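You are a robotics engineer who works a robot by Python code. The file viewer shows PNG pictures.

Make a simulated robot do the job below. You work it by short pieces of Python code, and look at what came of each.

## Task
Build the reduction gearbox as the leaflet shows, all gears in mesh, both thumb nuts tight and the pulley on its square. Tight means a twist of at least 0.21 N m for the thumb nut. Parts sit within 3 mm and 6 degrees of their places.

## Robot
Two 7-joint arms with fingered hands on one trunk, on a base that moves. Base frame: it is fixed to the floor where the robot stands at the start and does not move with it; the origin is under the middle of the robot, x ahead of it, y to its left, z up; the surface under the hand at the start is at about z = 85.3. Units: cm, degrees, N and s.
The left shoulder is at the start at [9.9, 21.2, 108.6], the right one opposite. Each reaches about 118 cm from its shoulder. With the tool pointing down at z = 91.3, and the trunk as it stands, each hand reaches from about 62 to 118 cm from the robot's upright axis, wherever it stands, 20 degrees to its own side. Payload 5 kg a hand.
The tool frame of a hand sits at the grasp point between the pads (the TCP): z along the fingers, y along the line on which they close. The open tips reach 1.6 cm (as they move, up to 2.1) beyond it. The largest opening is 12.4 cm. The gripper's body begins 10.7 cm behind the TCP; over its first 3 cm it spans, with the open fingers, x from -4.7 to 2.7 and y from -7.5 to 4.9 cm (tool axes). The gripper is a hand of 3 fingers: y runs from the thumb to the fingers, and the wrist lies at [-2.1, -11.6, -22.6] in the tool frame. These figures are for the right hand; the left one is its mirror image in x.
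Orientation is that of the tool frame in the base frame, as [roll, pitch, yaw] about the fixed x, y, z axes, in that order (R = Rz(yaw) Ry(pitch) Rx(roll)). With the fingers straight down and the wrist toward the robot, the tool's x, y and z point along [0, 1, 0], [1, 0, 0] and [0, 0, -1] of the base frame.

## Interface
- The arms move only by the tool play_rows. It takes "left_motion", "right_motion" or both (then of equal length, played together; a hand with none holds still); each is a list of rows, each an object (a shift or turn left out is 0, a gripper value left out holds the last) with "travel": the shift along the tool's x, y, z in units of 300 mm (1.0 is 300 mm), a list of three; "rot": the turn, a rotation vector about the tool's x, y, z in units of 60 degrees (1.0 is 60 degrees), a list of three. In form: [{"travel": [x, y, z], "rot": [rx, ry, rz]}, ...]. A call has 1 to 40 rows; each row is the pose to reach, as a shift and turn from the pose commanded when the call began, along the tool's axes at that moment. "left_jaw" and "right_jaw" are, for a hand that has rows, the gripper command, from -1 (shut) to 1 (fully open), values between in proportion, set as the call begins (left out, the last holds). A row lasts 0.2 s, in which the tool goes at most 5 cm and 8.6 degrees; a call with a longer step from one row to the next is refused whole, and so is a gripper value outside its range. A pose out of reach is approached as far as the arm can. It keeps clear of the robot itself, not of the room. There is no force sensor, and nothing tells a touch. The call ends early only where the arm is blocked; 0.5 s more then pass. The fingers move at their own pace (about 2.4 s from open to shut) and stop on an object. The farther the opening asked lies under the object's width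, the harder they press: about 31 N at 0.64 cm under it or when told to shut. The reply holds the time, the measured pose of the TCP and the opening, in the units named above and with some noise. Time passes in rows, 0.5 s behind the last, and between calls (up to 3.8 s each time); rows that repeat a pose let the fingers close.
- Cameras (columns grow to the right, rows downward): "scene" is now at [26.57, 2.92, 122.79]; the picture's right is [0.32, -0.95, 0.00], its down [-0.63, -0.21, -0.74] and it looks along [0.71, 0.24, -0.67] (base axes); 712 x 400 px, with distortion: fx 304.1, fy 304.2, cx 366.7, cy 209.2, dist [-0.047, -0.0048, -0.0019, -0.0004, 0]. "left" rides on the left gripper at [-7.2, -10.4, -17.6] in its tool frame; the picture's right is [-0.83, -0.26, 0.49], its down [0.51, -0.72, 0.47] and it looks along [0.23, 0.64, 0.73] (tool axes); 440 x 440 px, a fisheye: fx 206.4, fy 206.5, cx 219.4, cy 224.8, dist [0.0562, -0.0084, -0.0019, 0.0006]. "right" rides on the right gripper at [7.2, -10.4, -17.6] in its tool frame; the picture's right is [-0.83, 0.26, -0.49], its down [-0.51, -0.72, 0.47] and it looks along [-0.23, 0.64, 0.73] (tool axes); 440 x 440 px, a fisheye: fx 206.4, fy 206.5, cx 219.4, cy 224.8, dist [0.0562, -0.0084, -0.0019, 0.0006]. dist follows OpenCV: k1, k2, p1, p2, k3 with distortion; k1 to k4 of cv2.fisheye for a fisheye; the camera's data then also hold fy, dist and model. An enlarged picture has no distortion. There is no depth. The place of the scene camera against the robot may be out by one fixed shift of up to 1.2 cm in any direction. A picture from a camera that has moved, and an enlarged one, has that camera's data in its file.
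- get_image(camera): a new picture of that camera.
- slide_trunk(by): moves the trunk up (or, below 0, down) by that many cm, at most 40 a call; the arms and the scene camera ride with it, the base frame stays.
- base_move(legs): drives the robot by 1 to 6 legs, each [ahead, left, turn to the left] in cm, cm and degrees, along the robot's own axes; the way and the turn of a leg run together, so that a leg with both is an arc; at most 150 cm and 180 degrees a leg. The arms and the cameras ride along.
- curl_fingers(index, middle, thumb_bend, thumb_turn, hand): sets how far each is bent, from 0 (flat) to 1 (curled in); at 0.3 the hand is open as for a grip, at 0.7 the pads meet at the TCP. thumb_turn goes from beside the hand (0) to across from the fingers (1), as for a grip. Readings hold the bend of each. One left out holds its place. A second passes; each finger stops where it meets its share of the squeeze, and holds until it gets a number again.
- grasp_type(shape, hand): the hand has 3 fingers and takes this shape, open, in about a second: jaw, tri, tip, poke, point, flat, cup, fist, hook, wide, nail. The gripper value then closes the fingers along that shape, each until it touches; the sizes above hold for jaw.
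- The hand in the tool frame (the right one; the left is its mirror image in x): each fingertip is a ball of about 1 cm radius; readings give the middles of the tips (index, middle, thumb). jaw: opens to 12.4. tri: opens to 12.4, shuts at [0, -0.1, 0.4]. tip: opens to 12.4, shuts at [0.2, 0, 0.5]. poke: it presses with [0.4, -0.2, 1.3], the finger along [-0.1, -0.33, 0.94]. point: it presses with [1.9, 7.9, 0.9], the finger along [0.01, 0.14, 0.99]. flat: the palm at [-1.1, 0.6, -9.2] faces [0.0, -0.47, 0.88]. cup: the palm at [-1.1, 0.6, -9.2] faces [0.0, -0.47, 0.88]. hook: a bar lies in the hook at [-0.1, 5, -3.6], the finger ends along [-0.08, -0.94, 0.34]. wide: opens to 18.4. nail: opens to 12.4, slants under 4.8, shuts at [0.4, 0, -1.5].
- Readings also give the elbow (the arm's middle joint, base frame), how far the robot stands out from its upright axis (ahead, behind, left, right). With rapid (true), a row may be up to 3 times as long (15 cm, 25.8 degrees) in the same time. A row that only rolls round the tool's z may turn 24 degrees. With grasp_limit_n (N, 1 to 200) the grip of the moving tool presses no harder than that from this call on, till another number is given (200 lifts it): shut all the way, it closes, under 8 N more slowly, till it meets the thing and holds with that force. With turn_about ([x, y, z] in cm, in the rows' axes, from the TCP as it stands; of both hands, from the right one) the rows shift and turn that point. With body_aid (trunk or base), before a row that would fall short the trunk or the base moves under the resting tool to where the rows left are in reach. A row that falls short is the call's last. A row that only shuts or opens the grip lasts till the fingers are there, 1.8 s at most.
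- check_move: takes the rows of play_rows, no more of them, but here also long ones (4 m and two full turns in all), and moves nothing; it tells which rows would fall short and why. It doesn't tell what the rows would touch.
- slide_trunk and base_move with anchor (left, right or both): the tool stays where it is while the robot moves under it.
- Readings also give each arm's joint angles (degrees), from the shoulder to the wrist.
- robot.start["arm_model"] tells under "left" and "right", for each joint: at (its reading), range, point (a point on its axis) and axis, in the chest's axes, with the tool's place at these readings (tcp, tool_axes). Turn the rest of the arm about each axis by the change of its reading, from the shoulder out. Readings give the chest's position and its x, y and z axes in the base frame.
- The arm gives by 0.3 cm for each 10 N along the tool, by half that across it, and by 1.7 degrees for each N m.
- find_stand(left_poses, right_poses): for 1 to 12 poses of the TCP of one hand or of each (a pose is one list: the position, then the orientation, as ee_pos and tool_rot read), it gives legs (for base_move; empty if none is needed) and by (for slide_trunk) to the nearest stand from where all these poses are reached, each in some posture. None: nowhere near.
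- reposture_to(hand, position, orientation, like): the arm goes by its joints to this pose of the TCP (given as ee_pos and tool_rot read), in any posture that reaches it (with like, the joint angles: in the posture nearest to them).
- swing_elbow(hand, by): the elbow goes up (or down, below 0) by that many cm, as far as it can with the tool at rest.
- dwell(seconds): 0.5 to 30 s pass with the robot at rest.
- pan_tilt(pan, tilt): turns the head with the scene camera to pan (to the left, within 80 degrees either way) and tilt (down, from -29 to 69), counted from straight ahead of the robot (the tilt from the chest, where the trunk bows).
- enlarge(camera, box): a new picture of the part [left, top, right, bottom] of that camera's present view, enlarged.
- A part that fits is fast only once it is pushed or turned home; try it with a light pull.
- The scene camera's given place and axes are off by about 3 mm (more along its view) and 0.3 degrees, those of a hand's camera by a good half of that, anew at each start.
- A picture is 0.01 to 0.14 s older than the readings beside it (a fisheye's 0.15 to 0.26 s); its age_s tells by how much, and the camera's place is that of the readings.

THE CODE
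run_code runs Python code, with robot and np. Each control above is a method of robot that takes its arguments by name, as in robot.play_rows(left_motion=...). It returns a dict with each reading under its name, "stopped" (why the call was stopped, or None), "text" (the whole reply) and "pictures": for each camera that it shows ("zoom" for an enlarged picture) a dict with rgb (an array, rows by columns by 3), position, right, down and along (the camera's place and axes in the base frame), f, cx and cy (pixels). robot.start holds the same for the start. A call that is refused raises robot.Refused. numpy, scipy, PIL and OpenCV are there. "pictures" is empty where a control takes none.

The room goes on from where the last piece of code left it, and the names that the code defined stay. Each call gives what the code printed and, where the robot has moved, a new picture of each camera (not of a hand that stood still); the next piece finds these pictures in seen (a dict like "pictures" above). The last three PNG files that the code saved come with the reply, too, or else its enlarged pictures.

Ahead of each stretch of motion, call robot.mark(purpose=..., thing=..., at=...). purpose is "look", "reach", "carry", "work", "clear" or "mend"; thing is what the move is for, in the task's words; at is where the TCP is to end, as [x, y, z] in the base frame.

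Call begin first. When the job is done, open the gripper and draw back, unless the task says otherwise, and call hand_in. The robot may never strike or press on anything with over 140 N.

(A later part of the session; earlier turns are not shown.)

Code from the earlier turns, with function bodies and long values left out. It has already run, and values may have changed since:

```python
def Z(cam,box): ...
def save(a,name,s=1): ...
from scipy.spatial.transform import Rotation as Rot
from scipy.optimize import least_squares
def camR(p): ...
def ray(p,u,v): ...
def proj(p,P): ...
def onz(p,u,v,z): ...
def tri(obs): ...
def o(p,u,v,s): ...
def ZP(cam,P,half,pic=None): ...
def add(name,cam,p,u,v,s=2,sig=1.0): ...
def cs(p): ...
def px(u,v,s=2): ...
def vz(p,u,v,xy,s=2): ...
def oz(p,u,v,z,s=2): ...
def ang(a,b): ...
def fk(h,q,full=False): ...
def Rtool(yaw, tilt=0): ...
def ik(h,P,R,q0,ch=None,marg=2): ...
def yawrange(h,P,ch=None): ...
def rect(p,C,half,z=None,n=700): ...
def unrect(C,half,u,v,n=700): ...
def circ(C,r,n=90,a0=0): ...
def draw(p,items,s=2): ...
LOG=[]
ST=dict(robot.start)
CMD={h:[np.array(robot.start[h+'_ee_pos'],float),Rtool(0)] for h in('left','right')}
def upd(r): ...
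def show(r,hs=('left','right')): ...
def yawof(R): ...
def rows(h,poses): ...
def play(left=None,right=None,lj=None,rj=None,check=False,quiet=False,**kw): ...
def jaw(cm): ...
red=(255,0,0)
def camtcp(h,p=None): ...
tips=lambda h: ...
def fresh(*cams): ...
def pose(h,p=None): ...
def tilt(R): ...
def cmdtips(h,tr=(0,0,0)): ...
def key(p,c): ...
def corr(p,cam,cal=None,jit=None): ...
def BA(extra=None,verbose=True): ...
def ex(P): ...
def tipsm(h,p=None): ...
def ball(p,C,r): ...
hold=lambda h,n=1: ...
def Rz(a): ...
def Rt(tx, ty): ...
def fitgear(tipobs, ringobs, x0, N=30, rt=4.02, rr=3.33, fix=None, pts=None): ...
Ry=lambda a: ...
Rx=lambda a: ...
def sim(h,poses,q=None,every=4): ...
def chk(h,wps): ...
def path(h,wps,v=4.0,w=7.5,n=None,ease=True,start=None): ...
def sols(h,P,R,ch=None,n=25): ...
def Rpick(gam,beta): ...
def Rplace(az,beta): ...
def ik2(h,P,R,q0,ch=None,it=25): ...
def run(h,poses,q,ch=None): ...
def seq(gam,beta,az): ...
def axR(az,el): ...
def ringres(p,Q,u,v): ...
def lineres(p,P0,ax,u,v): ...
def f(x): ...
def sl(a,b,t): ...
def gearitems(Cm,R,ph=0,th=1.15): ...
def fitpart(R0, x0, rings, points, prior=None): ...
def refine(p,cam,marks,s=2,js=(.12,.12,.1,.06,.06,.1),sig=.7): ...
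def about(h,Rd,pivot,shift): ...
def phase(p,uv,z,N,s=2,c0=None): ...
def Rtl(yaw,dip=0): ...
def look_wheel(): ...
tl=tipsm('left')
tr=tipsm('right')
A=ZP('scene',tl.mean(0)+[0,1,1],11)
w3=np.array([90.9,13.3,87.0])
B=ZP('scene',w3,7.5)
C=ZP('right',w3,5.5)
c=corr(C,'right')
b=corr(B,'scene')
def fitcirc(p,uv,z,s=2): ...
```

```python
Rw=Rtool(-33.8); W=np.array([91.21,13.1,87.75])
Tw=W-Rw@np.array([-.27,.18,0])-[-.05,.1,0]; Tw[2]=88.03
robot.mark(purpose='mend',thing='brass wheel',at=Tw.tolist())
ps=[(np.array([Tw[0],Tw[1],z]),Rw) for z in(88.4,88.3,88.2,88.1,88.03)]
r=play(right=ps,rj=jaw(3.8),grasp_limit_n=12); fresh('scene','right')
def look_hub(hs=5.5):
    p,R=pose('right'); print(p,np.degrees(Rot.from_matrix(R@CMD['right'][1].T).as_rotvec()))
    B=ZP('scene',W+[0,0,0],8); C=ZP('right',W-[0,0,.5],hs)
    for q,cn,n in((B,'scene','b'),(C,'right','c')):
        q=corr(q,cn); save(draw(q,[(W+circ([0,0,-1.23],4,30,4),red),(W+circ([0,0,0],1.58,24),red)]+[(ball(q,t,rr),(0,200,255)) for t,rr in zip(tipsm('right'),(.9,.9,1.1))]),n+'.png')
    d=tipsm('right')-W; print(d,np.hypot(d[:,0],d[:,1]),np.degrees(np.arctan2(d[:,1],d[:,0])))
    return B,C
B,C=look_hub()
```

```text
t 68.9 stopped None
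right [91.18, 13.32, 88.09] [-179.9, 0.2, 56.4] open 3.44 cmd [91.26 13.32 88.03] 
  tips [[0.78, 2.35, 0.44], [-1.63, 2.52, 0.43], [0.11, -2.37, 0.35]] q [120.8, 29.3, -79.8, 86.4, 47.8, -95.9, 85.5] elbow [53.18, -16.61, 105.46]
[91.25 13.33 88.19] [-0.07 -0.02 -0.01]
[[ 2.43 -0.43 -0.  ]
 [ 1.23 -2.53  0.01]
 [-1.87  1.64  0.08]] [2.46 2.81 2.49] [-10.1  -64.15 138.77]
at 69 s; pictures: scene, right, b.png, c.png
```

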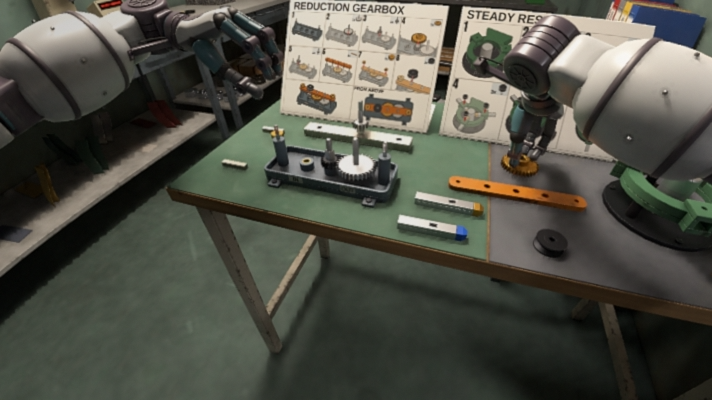

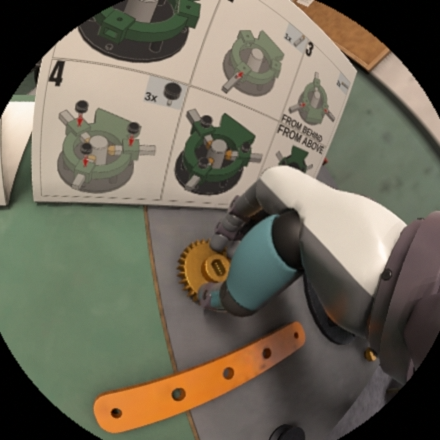

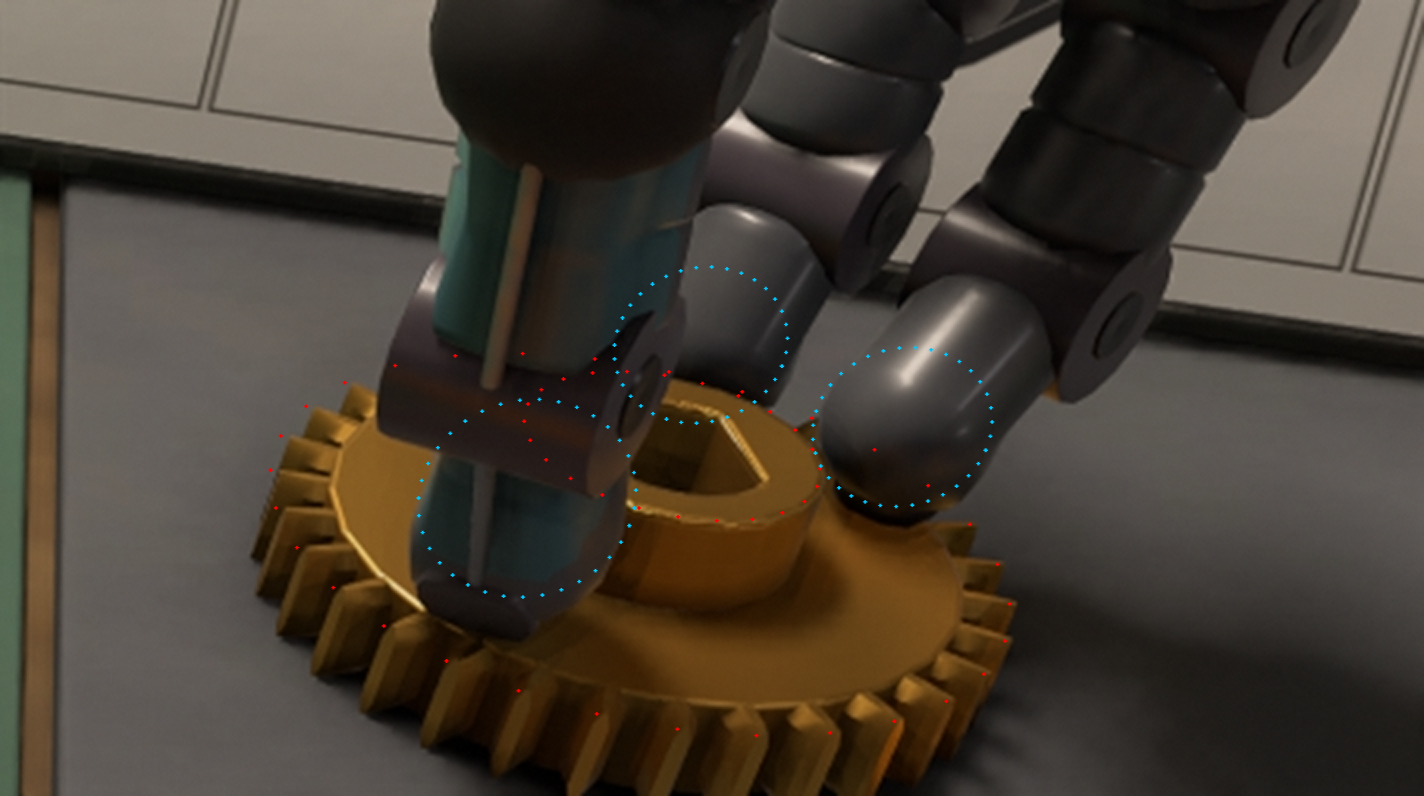

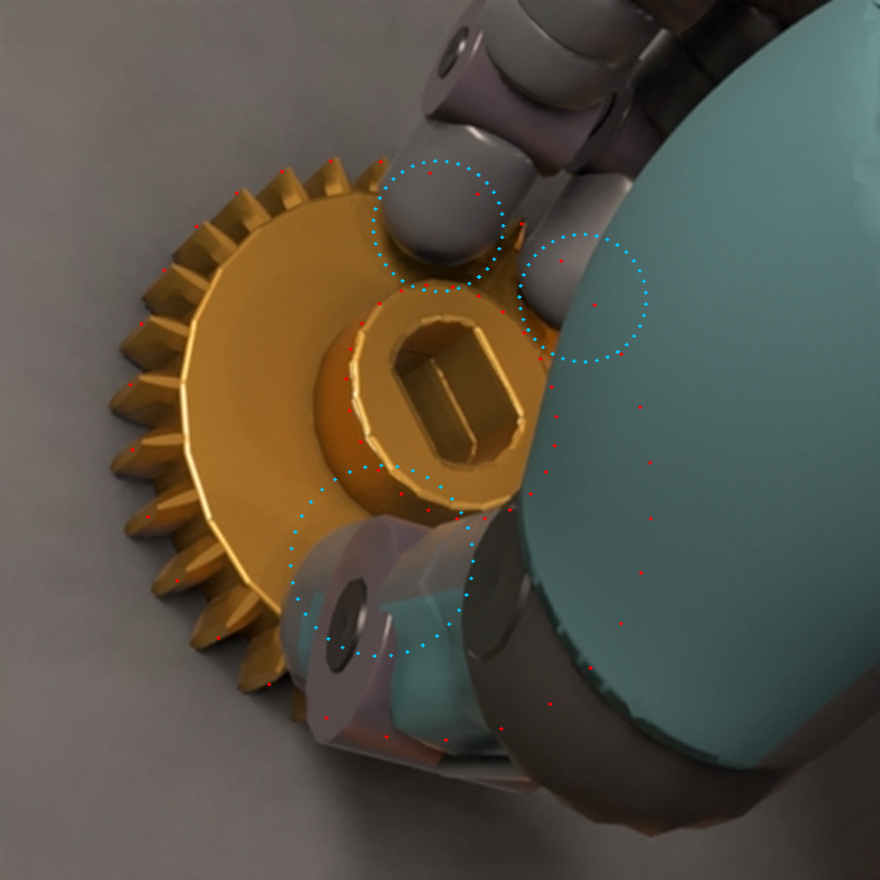

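```python
print(ST['right_bend'])
r=upd(robot.dwell(seconds=.5)); show(r,['right']); fresh('scene','right'); print(ST['right_bend'])
B,C=look_hub()
```

```text
[0.62, 0.6, 0.6, 1.0]
t 69.4 stopped None
right [91.23, 13.29, 88.07] [179.9, 0.1, 56.3] open 3.71 cmd [91.26 13.32 88.03] 
  tips [[0.83, 2.85, 0.5], [-1.58, 2.85, 0.48], [-0.1, -3.36, 0.41]] q [120.9, 29.3, -79.8, 86.5, 47.7, -95.9, 85.5] elbow [53.18, -16.61, 105.46]
[0.57, 0.58, 0.57, 1.0]
[91.15 13.36 88.29] [-0.08 -0.05  0.02]
[[ 2.77 -0.64  0.04]
 [ 1.43 -2.64  0.06]
 [-2.91  2.04  0.12]] [2.84 3.   3.56] [-12.95 -61.61 144.93]
at 69 s; pictures: scene, b.png, c.png
```

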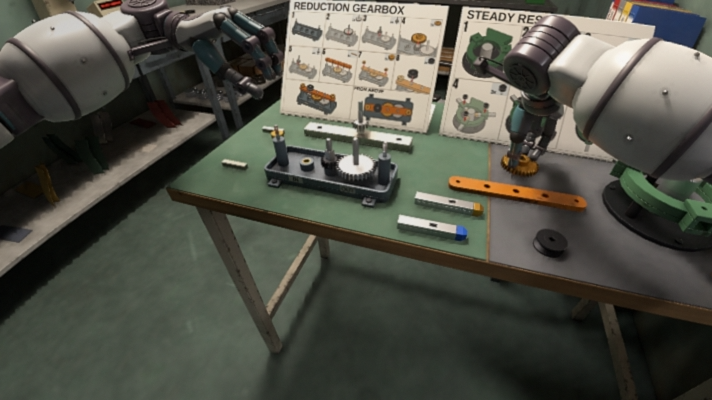

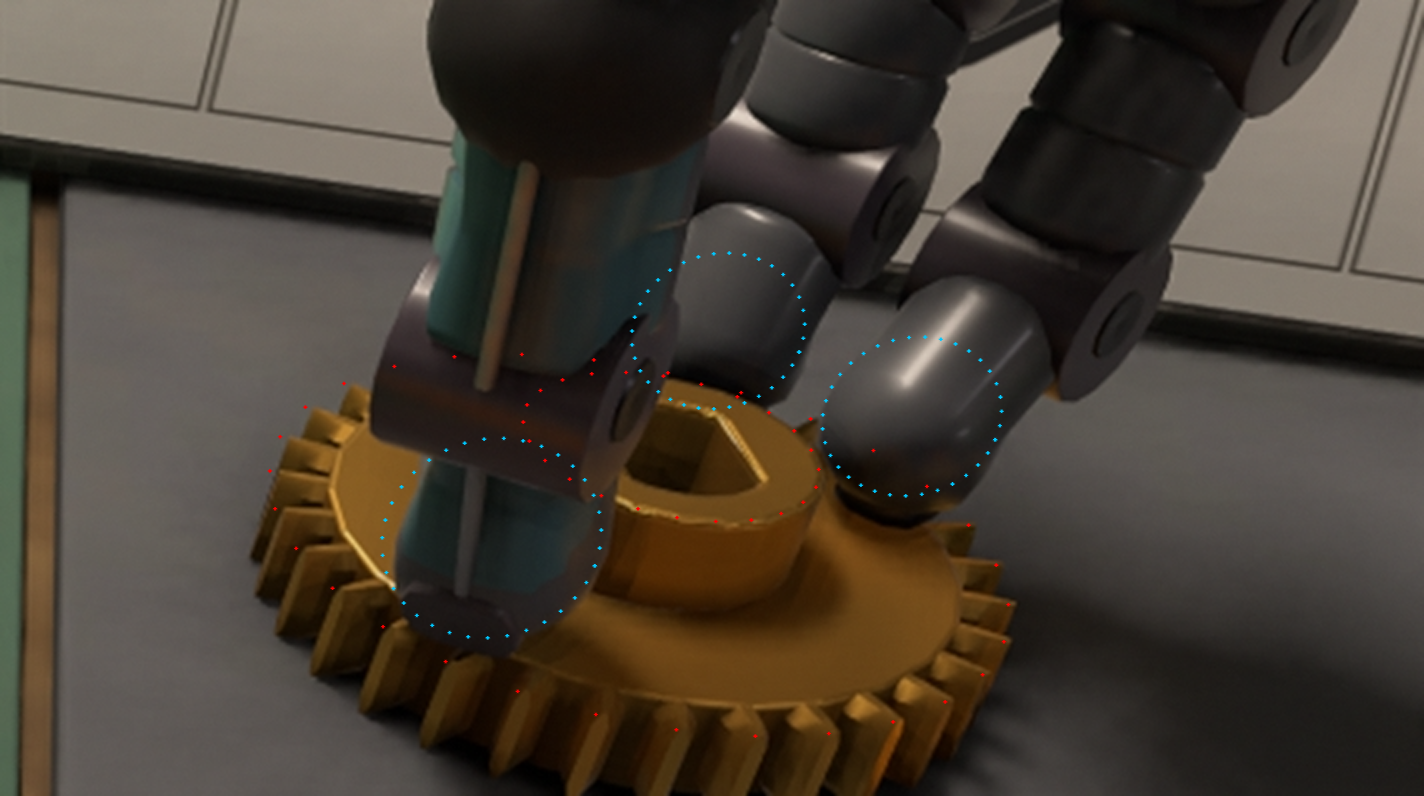

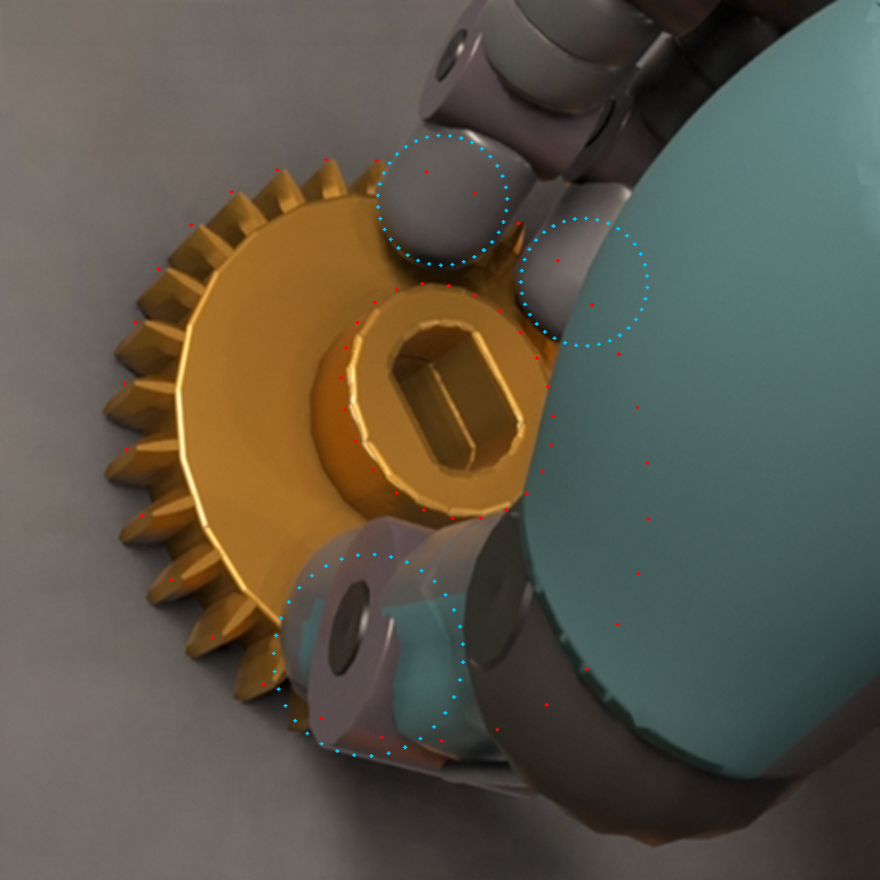

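```python
r=upd(robot.dwell(seconds=.5)); show(r,['right']); print(r['text'])
```

```text
t 69.9 stopped None
right [91.2, 13.25, 88.05] [179.9, 0.1, 56.3] open 3.73 cmd [91.26 13.32 88.03] 
  tips [[0.9, 3.04, 0.51], [-1.58, 2.85, 0.48], [0.05, -3.07, 0.45]] q [120.9, 29.3, -79.8, 86.5, 47.7, -95.9, 85.5] elbow [53.18, -16.61, 105.46]
time: 69.9
left_ee_pos: [72.79, 61.96, 104.64]
left_tool_rot: [134.8, 0.1, 0.0]
left_opening: 3.39
left_shape: jaw
left_bend: [0.59, 0.59, 0.59, 1.0]
left_fingertips: [[-0.89, 2.66, 0.53], [1.6, 2.71, 0.5], [0.02, -2.85, 0.29]]
left_joint angles: [-65.8, 112.5, 111.6, 77.2, 164.0, -82.9, -79.5]
left_elbow: [31.53, 89.13, 105.79]
right_ee_pos: [91.2, 13.25, 88.05]
right_tool_rot: [179.9, 0.1, 56.3]
right_opening: 3.73
right_shape: jaw
right_bend: [0.57, 0.58, 0.58, 1.0]
right_fingertips: [[0.9, 3.04, 0.51], [-1.58, 2.85, 0.48], [0.05, -3.07, 0.45]]
right_joint angles: [120.9, 29.3, -79.8, 86.5, 47.7, -95.9, 85.5]
right_elbow: [53.18, -16.61, 105.46]
trunk travel left (down, up): [-27.5, 28.8]
robot x, y, heading: [0.06, 25.26, 0.1]
stands out: [97.6, 29.7, 73.1, 50.2]
chest position: [8.13, 25.08, 109.95]
chest axes: [[0.8081, -0.0025, -0.5891], [0.0031, 1.0, 0.0], [0.5891, -0.0018, 0.8081]]
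head pan, tilt: [18.4, 41.9]
at 70 s; pictures: scene
```

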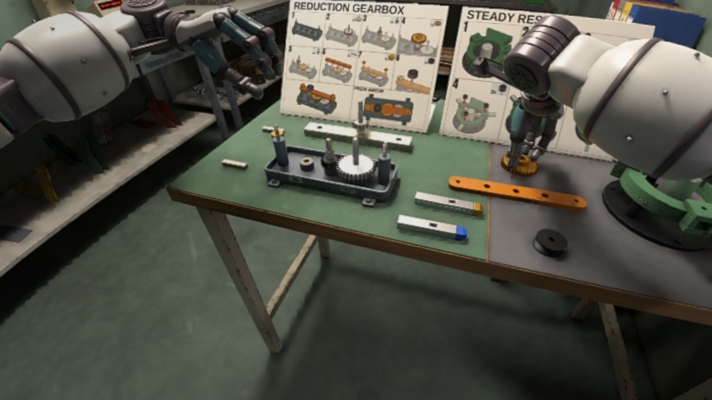

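```python
r=play(right=hold('right',3),rj=jaw(2.4),grasp_limit_n=200); fresh('scene','right'); print(ST['right_bend'])
B,C=look_hub()
```

```text
t 71.0 stopped None
right [91.12, 13.45, 88.02] [-180.0, 0.1, 56.3] open 2.56 cmd [91.26 13.32 88.03] 
  tips [[0.85, 2.09, 0.42], [-1.46, 2.2, 0.44], [-0.03, -2.15, 0.25]] q [120.8, 29.3, -79.8, 86.5, 47.7, -95.9, 85.5] elbow [53.18, -16.61, 105.46]
[0.62, 0.63, 0.62, 1.0]
[91.12 13.43 88.15] [-0.08 -0.02  0.04]
[[ 2.12 -0.13 -0.02]
 [ 0.93 -2.11 -0.04]
 [-1.89  1.5   0.15]] [2.13 2.3  2.41] [ -3.4  -66.2  141.62]
at 71 s; pictures: scene, right, b.png, c.png
```

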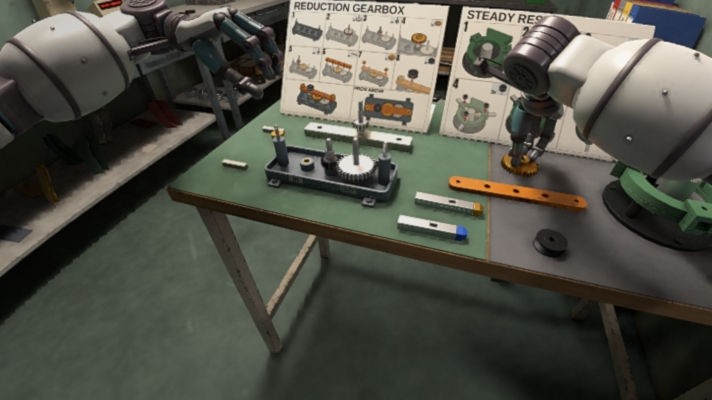

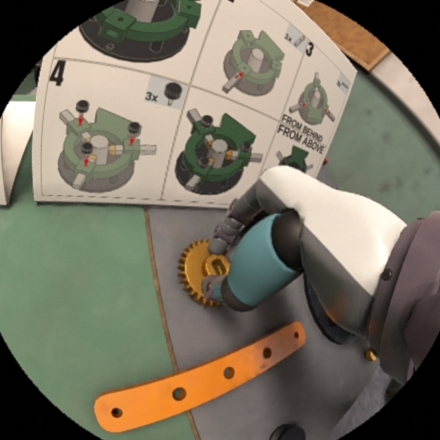

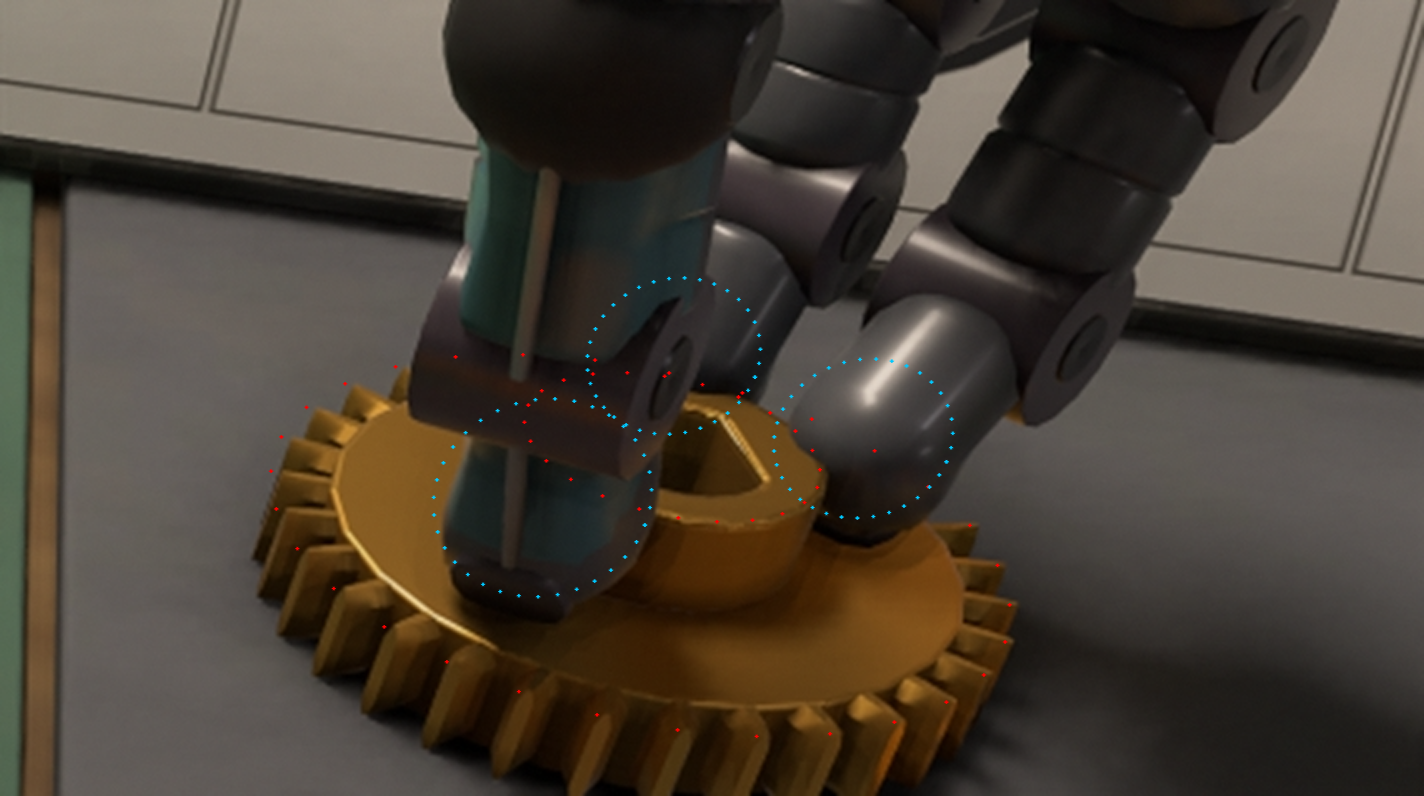

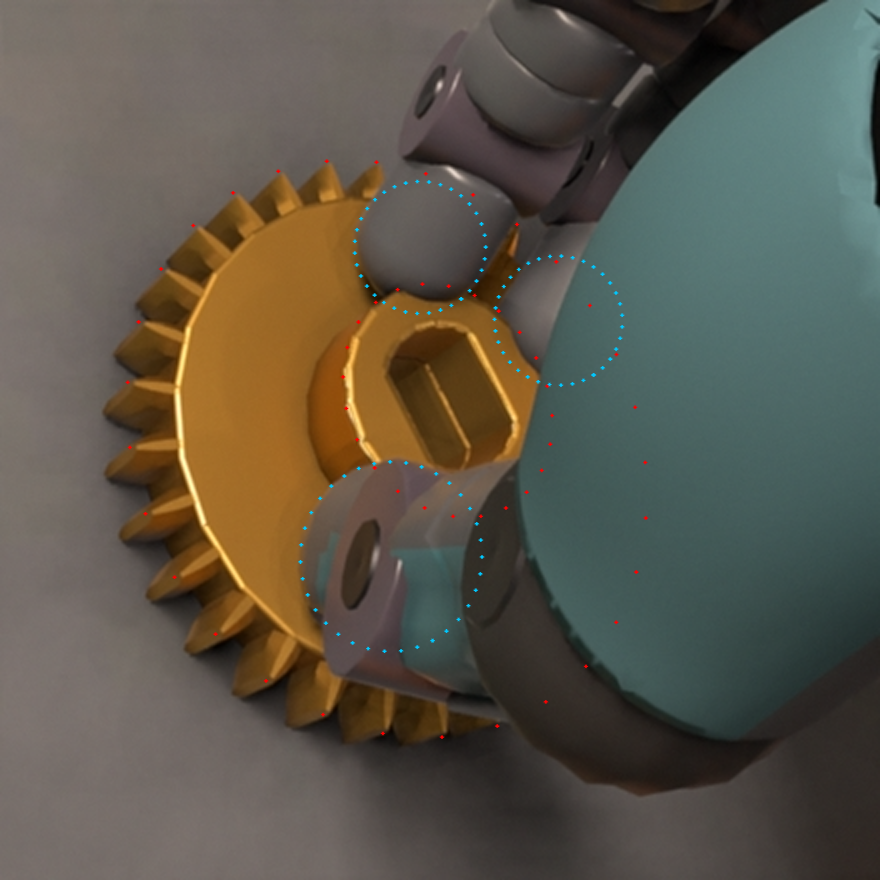

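```python
p0=CMD['right'][0].copy()
r=play(right=[(p0+[-.05,.05,dz],Rw) for dz in(.3,.9,1.6,2.0,2.1)]); fresh('scene','right'); print(ST['right_bend'])
W=W+[0,0,2.1]
B,C=look_hub()
```

```text
t 72.4 stopped None
right [91.24, 13.34, 90.19] [-180.0, 0.2, 56.3] open 2.47 cmd [91.21 13.37 90.13] 
  tips [[0.92, 2.12, 0.47], [-1.55, 2.15, 0.57], [-0.06, -2.12, 0.26]] q [121.9, 29.1, -78.8, 86.3, 48.3, -97.2, 84.6] elbow [53.18, -16.38, 106.22]
[0.63, 0.62, 0.62, 1.0]
[91.2  13.31 90.2 ] [-0.18  0.01  0.1 ]
[[ 2.27 -0.2  -0.12]
 [ 0.92 -2.27 -0.21]
 [-1.8   1.34  0.08]] [2.28 2.45 2.24] [ -5.02 -67.88 143.4 ]
at 72 s; pictures: scene, right, b.png, c.png
```

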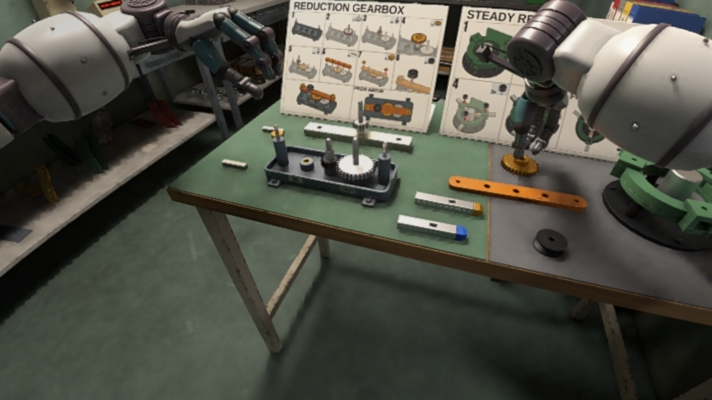

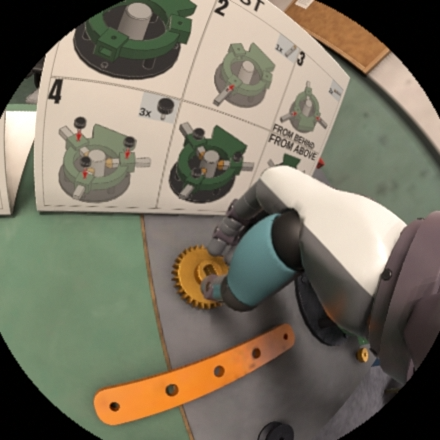

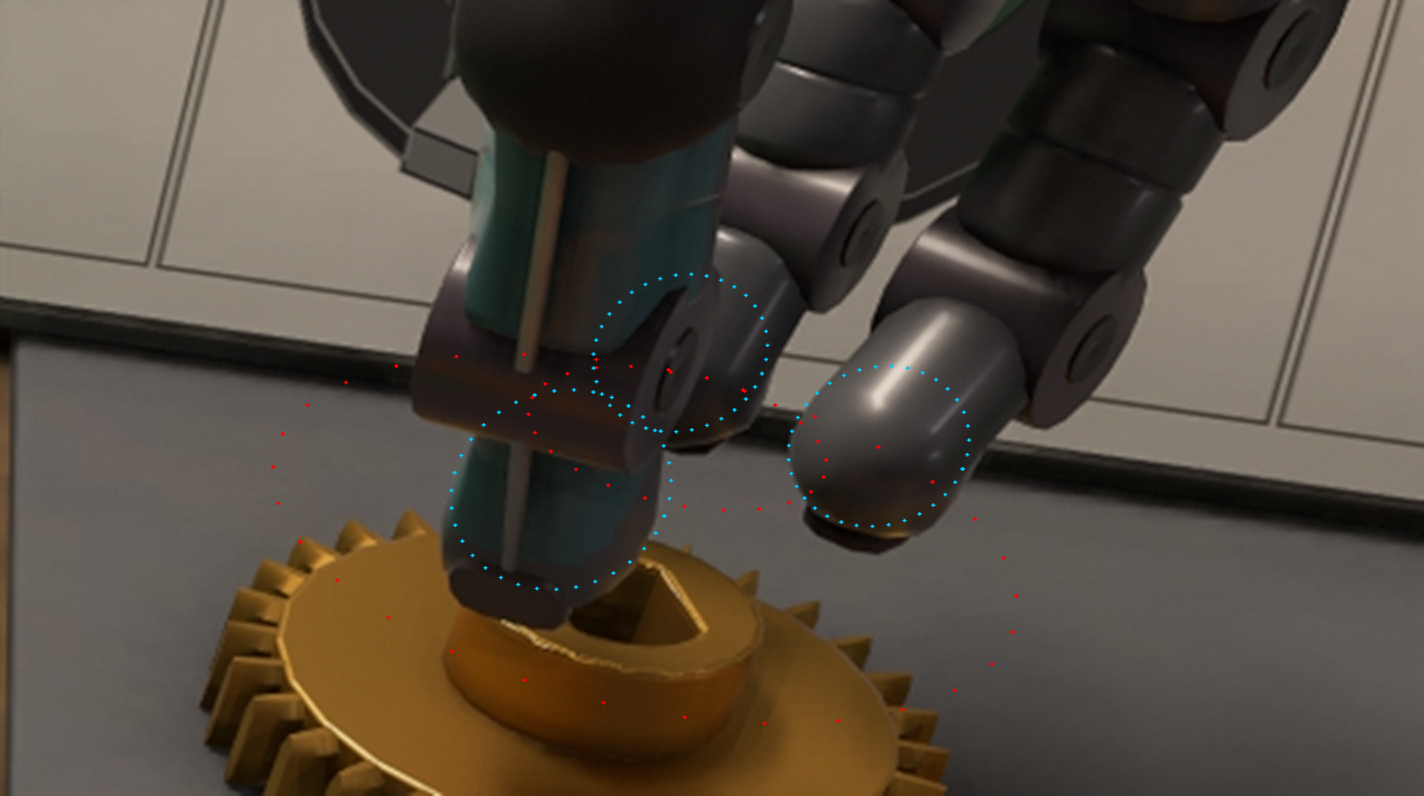

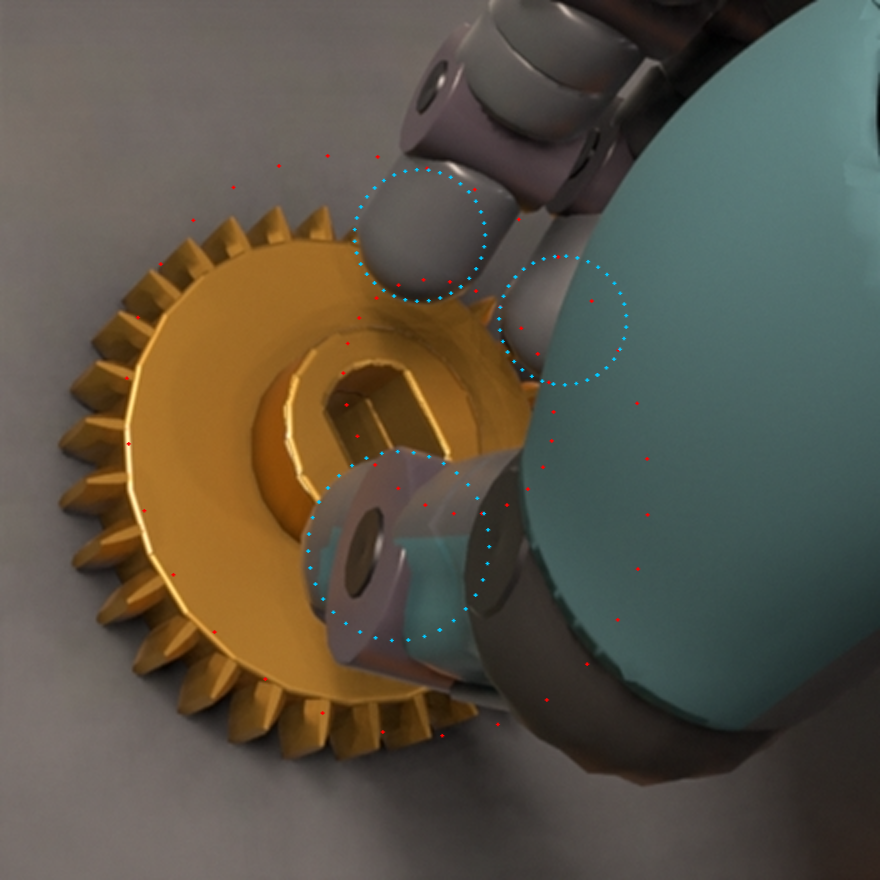

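```python
r=upd(robot.grasp_type(shape='nail',hand='right')); show(r,['right'])
r=play(right=hold('right',1),rj=jaw(4.3)); print(ST['right_bend']); fresh('left','scene','right')
tr=tipsm('right'); cen=(tr[0]+tr[2])/2
A=ZP('left',cen,9); B=ZP('scene',cen-[0,0,1],10); C=ZP('right',cen-[0,0,1.5],6)
for q,cn,n in((A,'left','a'),(B,'scene','b'),(C,'right','c')):
    q=corr(q,cn); save(draw(q,[(ball(q,t,rr),(0,200,255)) for t,rr in zip(tr,(.9,.9,1.1))]),n+'.png')
```

```text
t 73.3 stopped None
right [91.24, 13.35, 90.17] [-180.0, 0.2, 56.3] open 12.39 cmd [91.21 13.37 90.13] 
  tips [[-0.02, 6.89, 0.33], [-1.26, -0.48, -5.11], [0.03, -7.08, 0.3]] q [121.9, 29.1, -78.9, 86.3, 48.3, -97.2, 84.6] elbow [53.18, -16.38, 106.22]
t 75.8 stopped None
right [91.25, 13.35, 90.17] [-180.0, 0.2, 56.3] open 4.29 cmd [91.21 13.37 90.13] 
  tips [[0.42, 3.03, -1.45], [-1.27, -0.37, -5.68], [0.31, -3.19, -1.6]] q [121.9, 29.1, -78.9, 86.3, 48.3, -97.2, 84.6] elbow [53.18, -16.38, 106.22]
[0.67, 0.93, 0.48, 1.0]
at 76 s; pictures: scene, right, a.png, b.png, c.png
```

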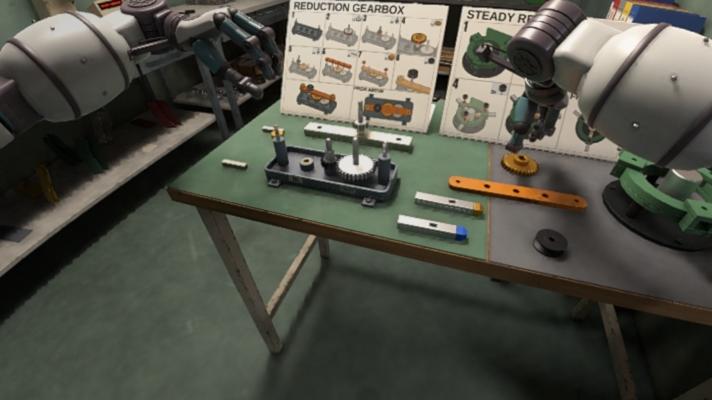

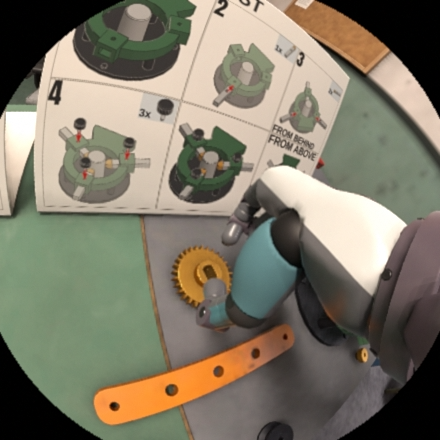

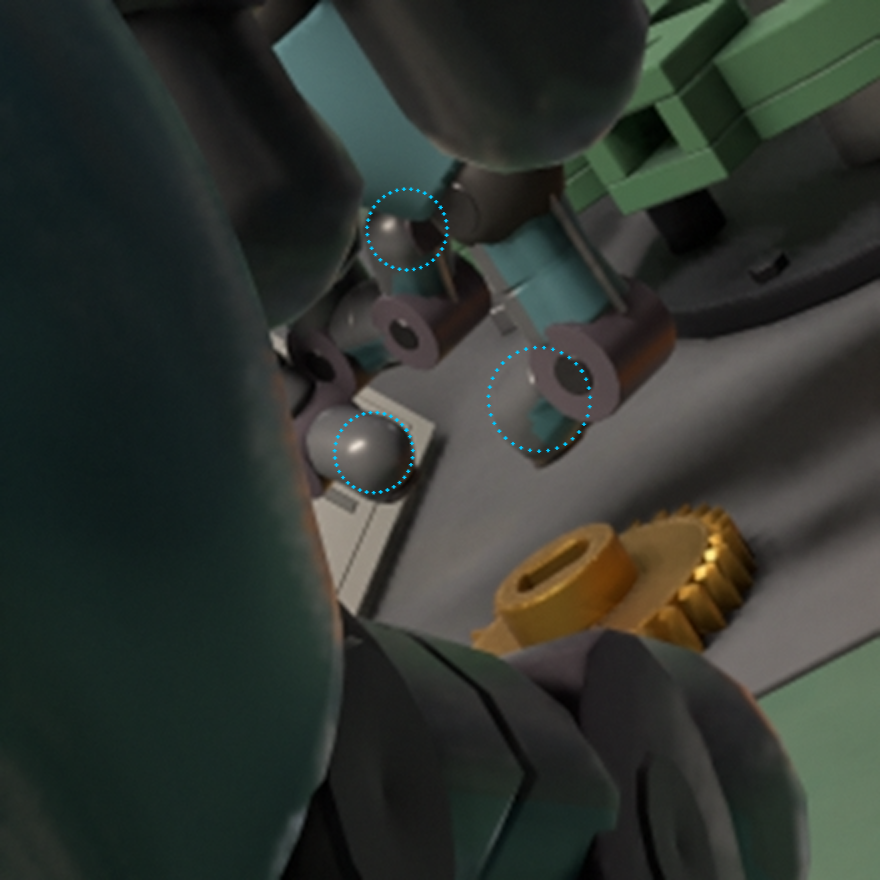

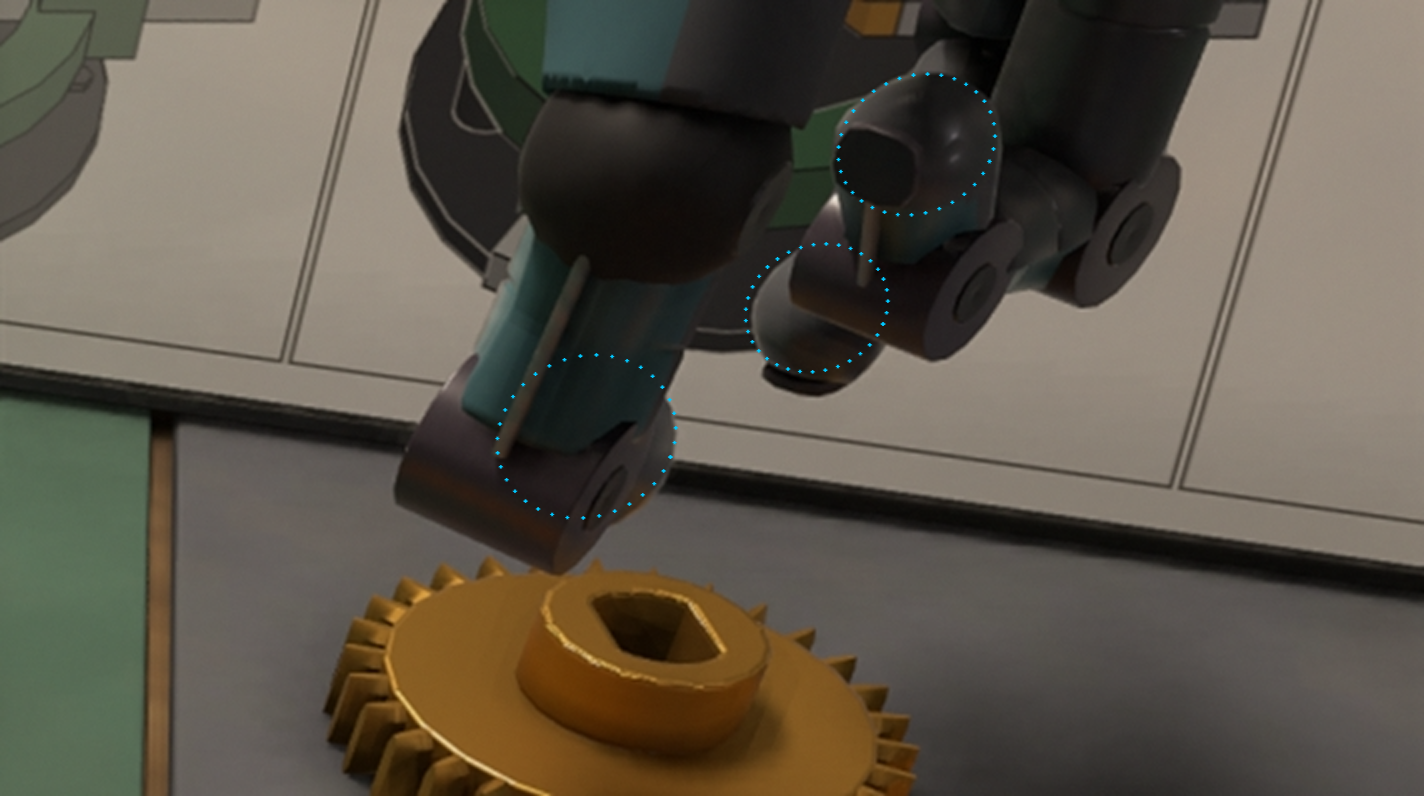

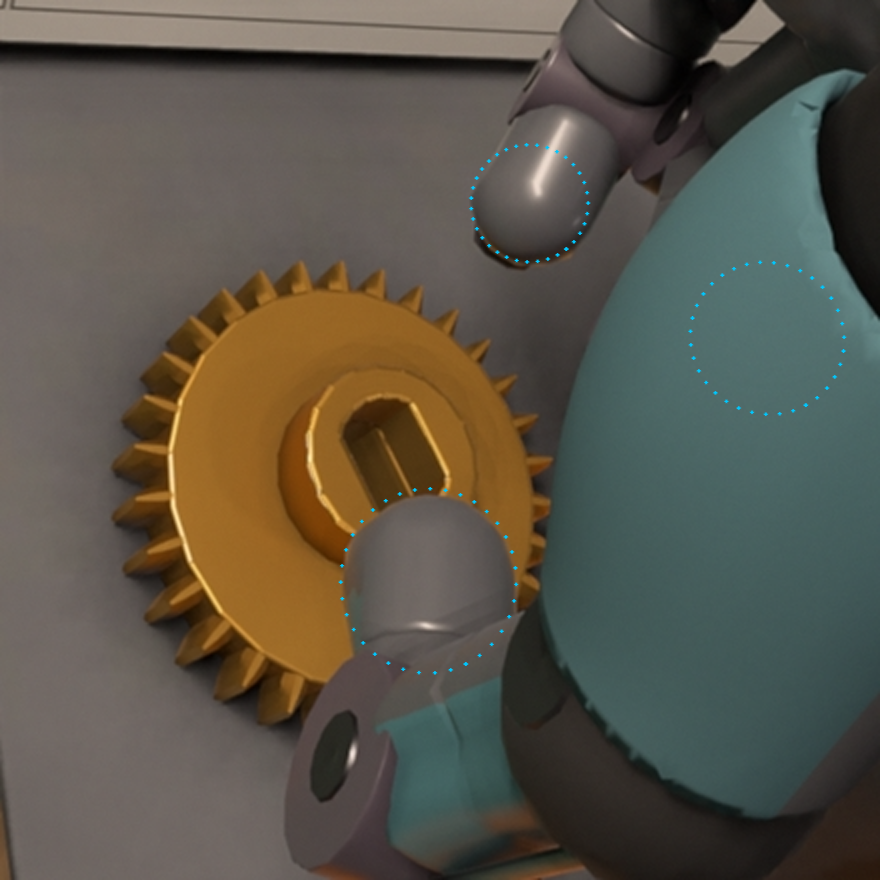

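```python
c=corr(C,'right'); b=corr(B,'scene')
print(fitcirc(c,[(307,440),(324,392),(385,367),(440,389),(470,440),(474,480),(314,490),(344,530)],87.72))
print(fitcirc(b,[(541,608),(560,578),(620,571),(700,590),(755,625),(768,655),(740,683),(680,688),(600,666),(555,636)],87.72))
print(tri([(c,*px(395,455)),(b,*px(657,627))]))
phW=phase(c,[(343,262),(303,261),(263,270),(225,289),(191,318),(164,357),(384,270),(424,287),(460,309),(490,340),(518,375),(538,415),(552,458)],86.52,30)
print('slot',ang(oz(c,378,510,87.75),oz(c,342,437,87.75)),ang(oz(c,450,468,87.75),oz(c,416,400,87.75)))
```

```text
(array([91.27, 13.03,  1.55]), array([-0.02, -0.01, -0.02,  0.04, -0.  , -0.02,  0.02,  0.  ]))
(array([91.12, 13.06,  1.56]), array([-0.02,  0.06,  0.02, -0.04, -0.03, -0.  ,  0.04,  0.03, -0.03,
       -0.04]))
(array([91.31, 12.96, 87.66]), [0.01, 0.01])
centre [91.3  12.94  3.95] phase 4.3 [ 0.1 -0.2 -0.1  0.2  0.7  1.4 -0.1 -0.6 -0.4 -0.2 -0.3 -0.2 -0.2]
slot 16.2 15.7
at 76 s; pictures: none, as the robot has not moved
```

```python
p,R=pose('right'); W=np.array([91.27,13.0,87.75]); print(p,R.T@(W-p))
Tw=CMD['right'][0]+(W-p)-Rw@np.array([.37,-.08,0]); Tw[2]=86.24; print(Tw)
robot.mark(purpose='mend',thing='brass wheel',at=Tw.tolist())
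r=play(right=path('right',[(Tw+[0,0,2],Rw),(Tw,Rw)],v=[1.2,.7])); fresh('scene','right','left')
def look_hub(hs=5.5):
    p,R=pose('right'); print(p,np.degrees(Rot.from_matrix(R@CMD['right'][1].T).as_rotvec()))
    B=ZP('scene',W+[0,0,0],8); C=ZP('right',W-[0,0,.5],hs)
    for q,cn,n in((B,'scene','b'),(C,'right','c')):
        q=corr(q,cn); save(draw(q,[(W+circ([0,0,-1.23],4,30,4),red),(W+circ([0,0,0],1.58,24),red)]+[(ball(q,t,rr),(0,200,255)) for t,rr in zip(tipsm('right')[[0,2]],(.9,1.1))]),n+'.png')
    d=tipsm('right')-W; print(d,np.hypot(d[:,0],d[:,1]),np.degrees(np.arctan2(d[:,1],d[:,0])))
    return B,C
B,C=look_hub()
```

```text
[91.21 13.33 90.18] [-0.23  0.22  2.44]
[91.13 12.7  86.24]
t 77.4 stopped None
right [91.1, 12.69, 86.14] [-180.0, 0.2, 56.3] open 4.32 cmd [91.13 12.7  86.24] 
  tips [[0.42, 3.03, -1.45], [-1.27, -0.37, -5.68], [0.31, -3.19, -1.6]] q [119.4, 30.0, -80.0, 87.0, 46.7, -95.0, 85.8] elbow [52.66, -16.96, 104.54]
[91.08 12.77 86.33] [-0.11  0.01  0.07]
[[ 2.56 -1.56  0.03]
 [-1.21 -1.07  4.26]
 [-2.67  1.81  0.18]] [3.   1.61 3.23] [ -31.31 -138.49  145.97]
at 77 s; pictures: scene, right, b.png, c.png
```

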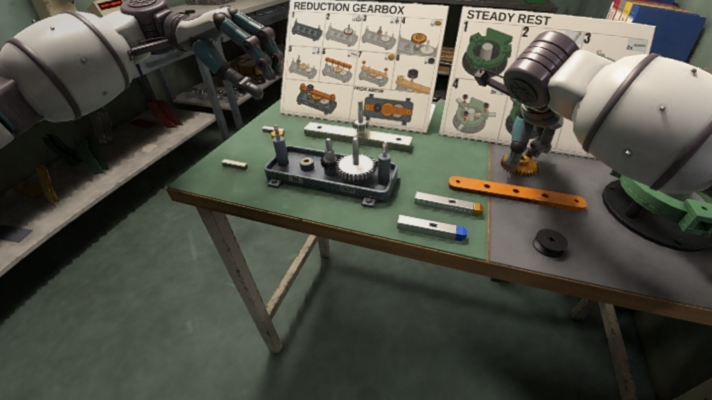

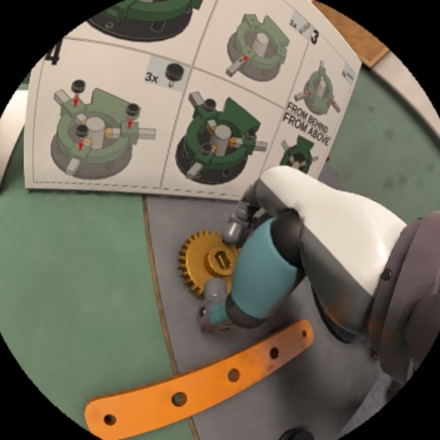

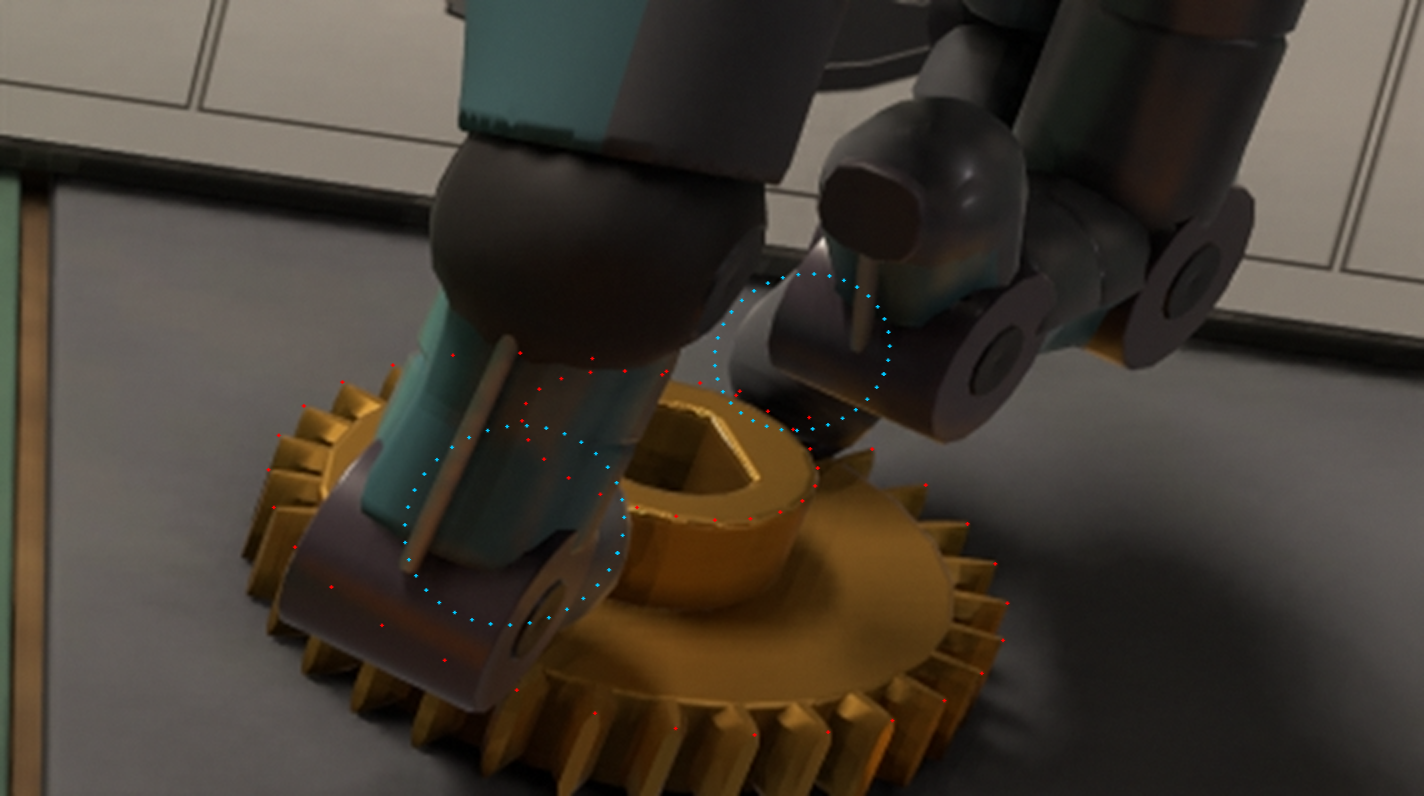

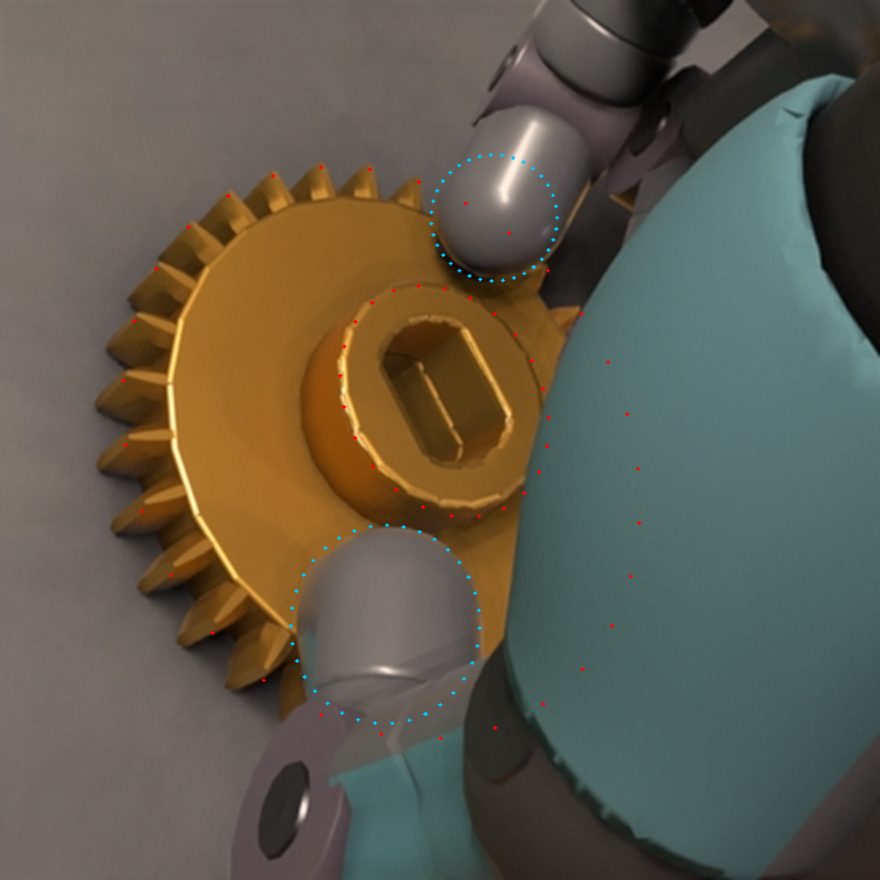

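```python
Tw2=Tw+[.03,-.03,-.12]
r=play(right=[(Tw2,Rw)]*6,rj=-1,grasp_limit_n=7); fresh('scene','right'); print(ST['right_bend'])
B,C=look_hub()
```

```text
t 79.1 stopped None
right [91.09, 12.62, 86.11] [-180.0, 0.2, 56.3] open 2.6 cmd [91.16 12.67 86.12] 
  tips [[0.5, 2.18, -1.38], [-1.27, -0.43, -6.4], [0.28, -2.53, -1.65]] q [119.3, 30.0, -80.0, 87.0, 46.6, -94.9, 85.9] elbow [52.78, -16.82, 104.44]
[0.72, 0.97, 0.5, 1.0]
[91.09 12.66 86.1 ] [-0.03  0.01  0.03]
[[ 1.91 -1.13 -0.27]
 [-1.24 -1.15  4.75]
 [-2.13  1.3  -0.  ]] [2.22 1.69 2.49] [ -30.63 -137.21  148.49]
at 79 s; pictures: scene, right, b.png, c.png
```

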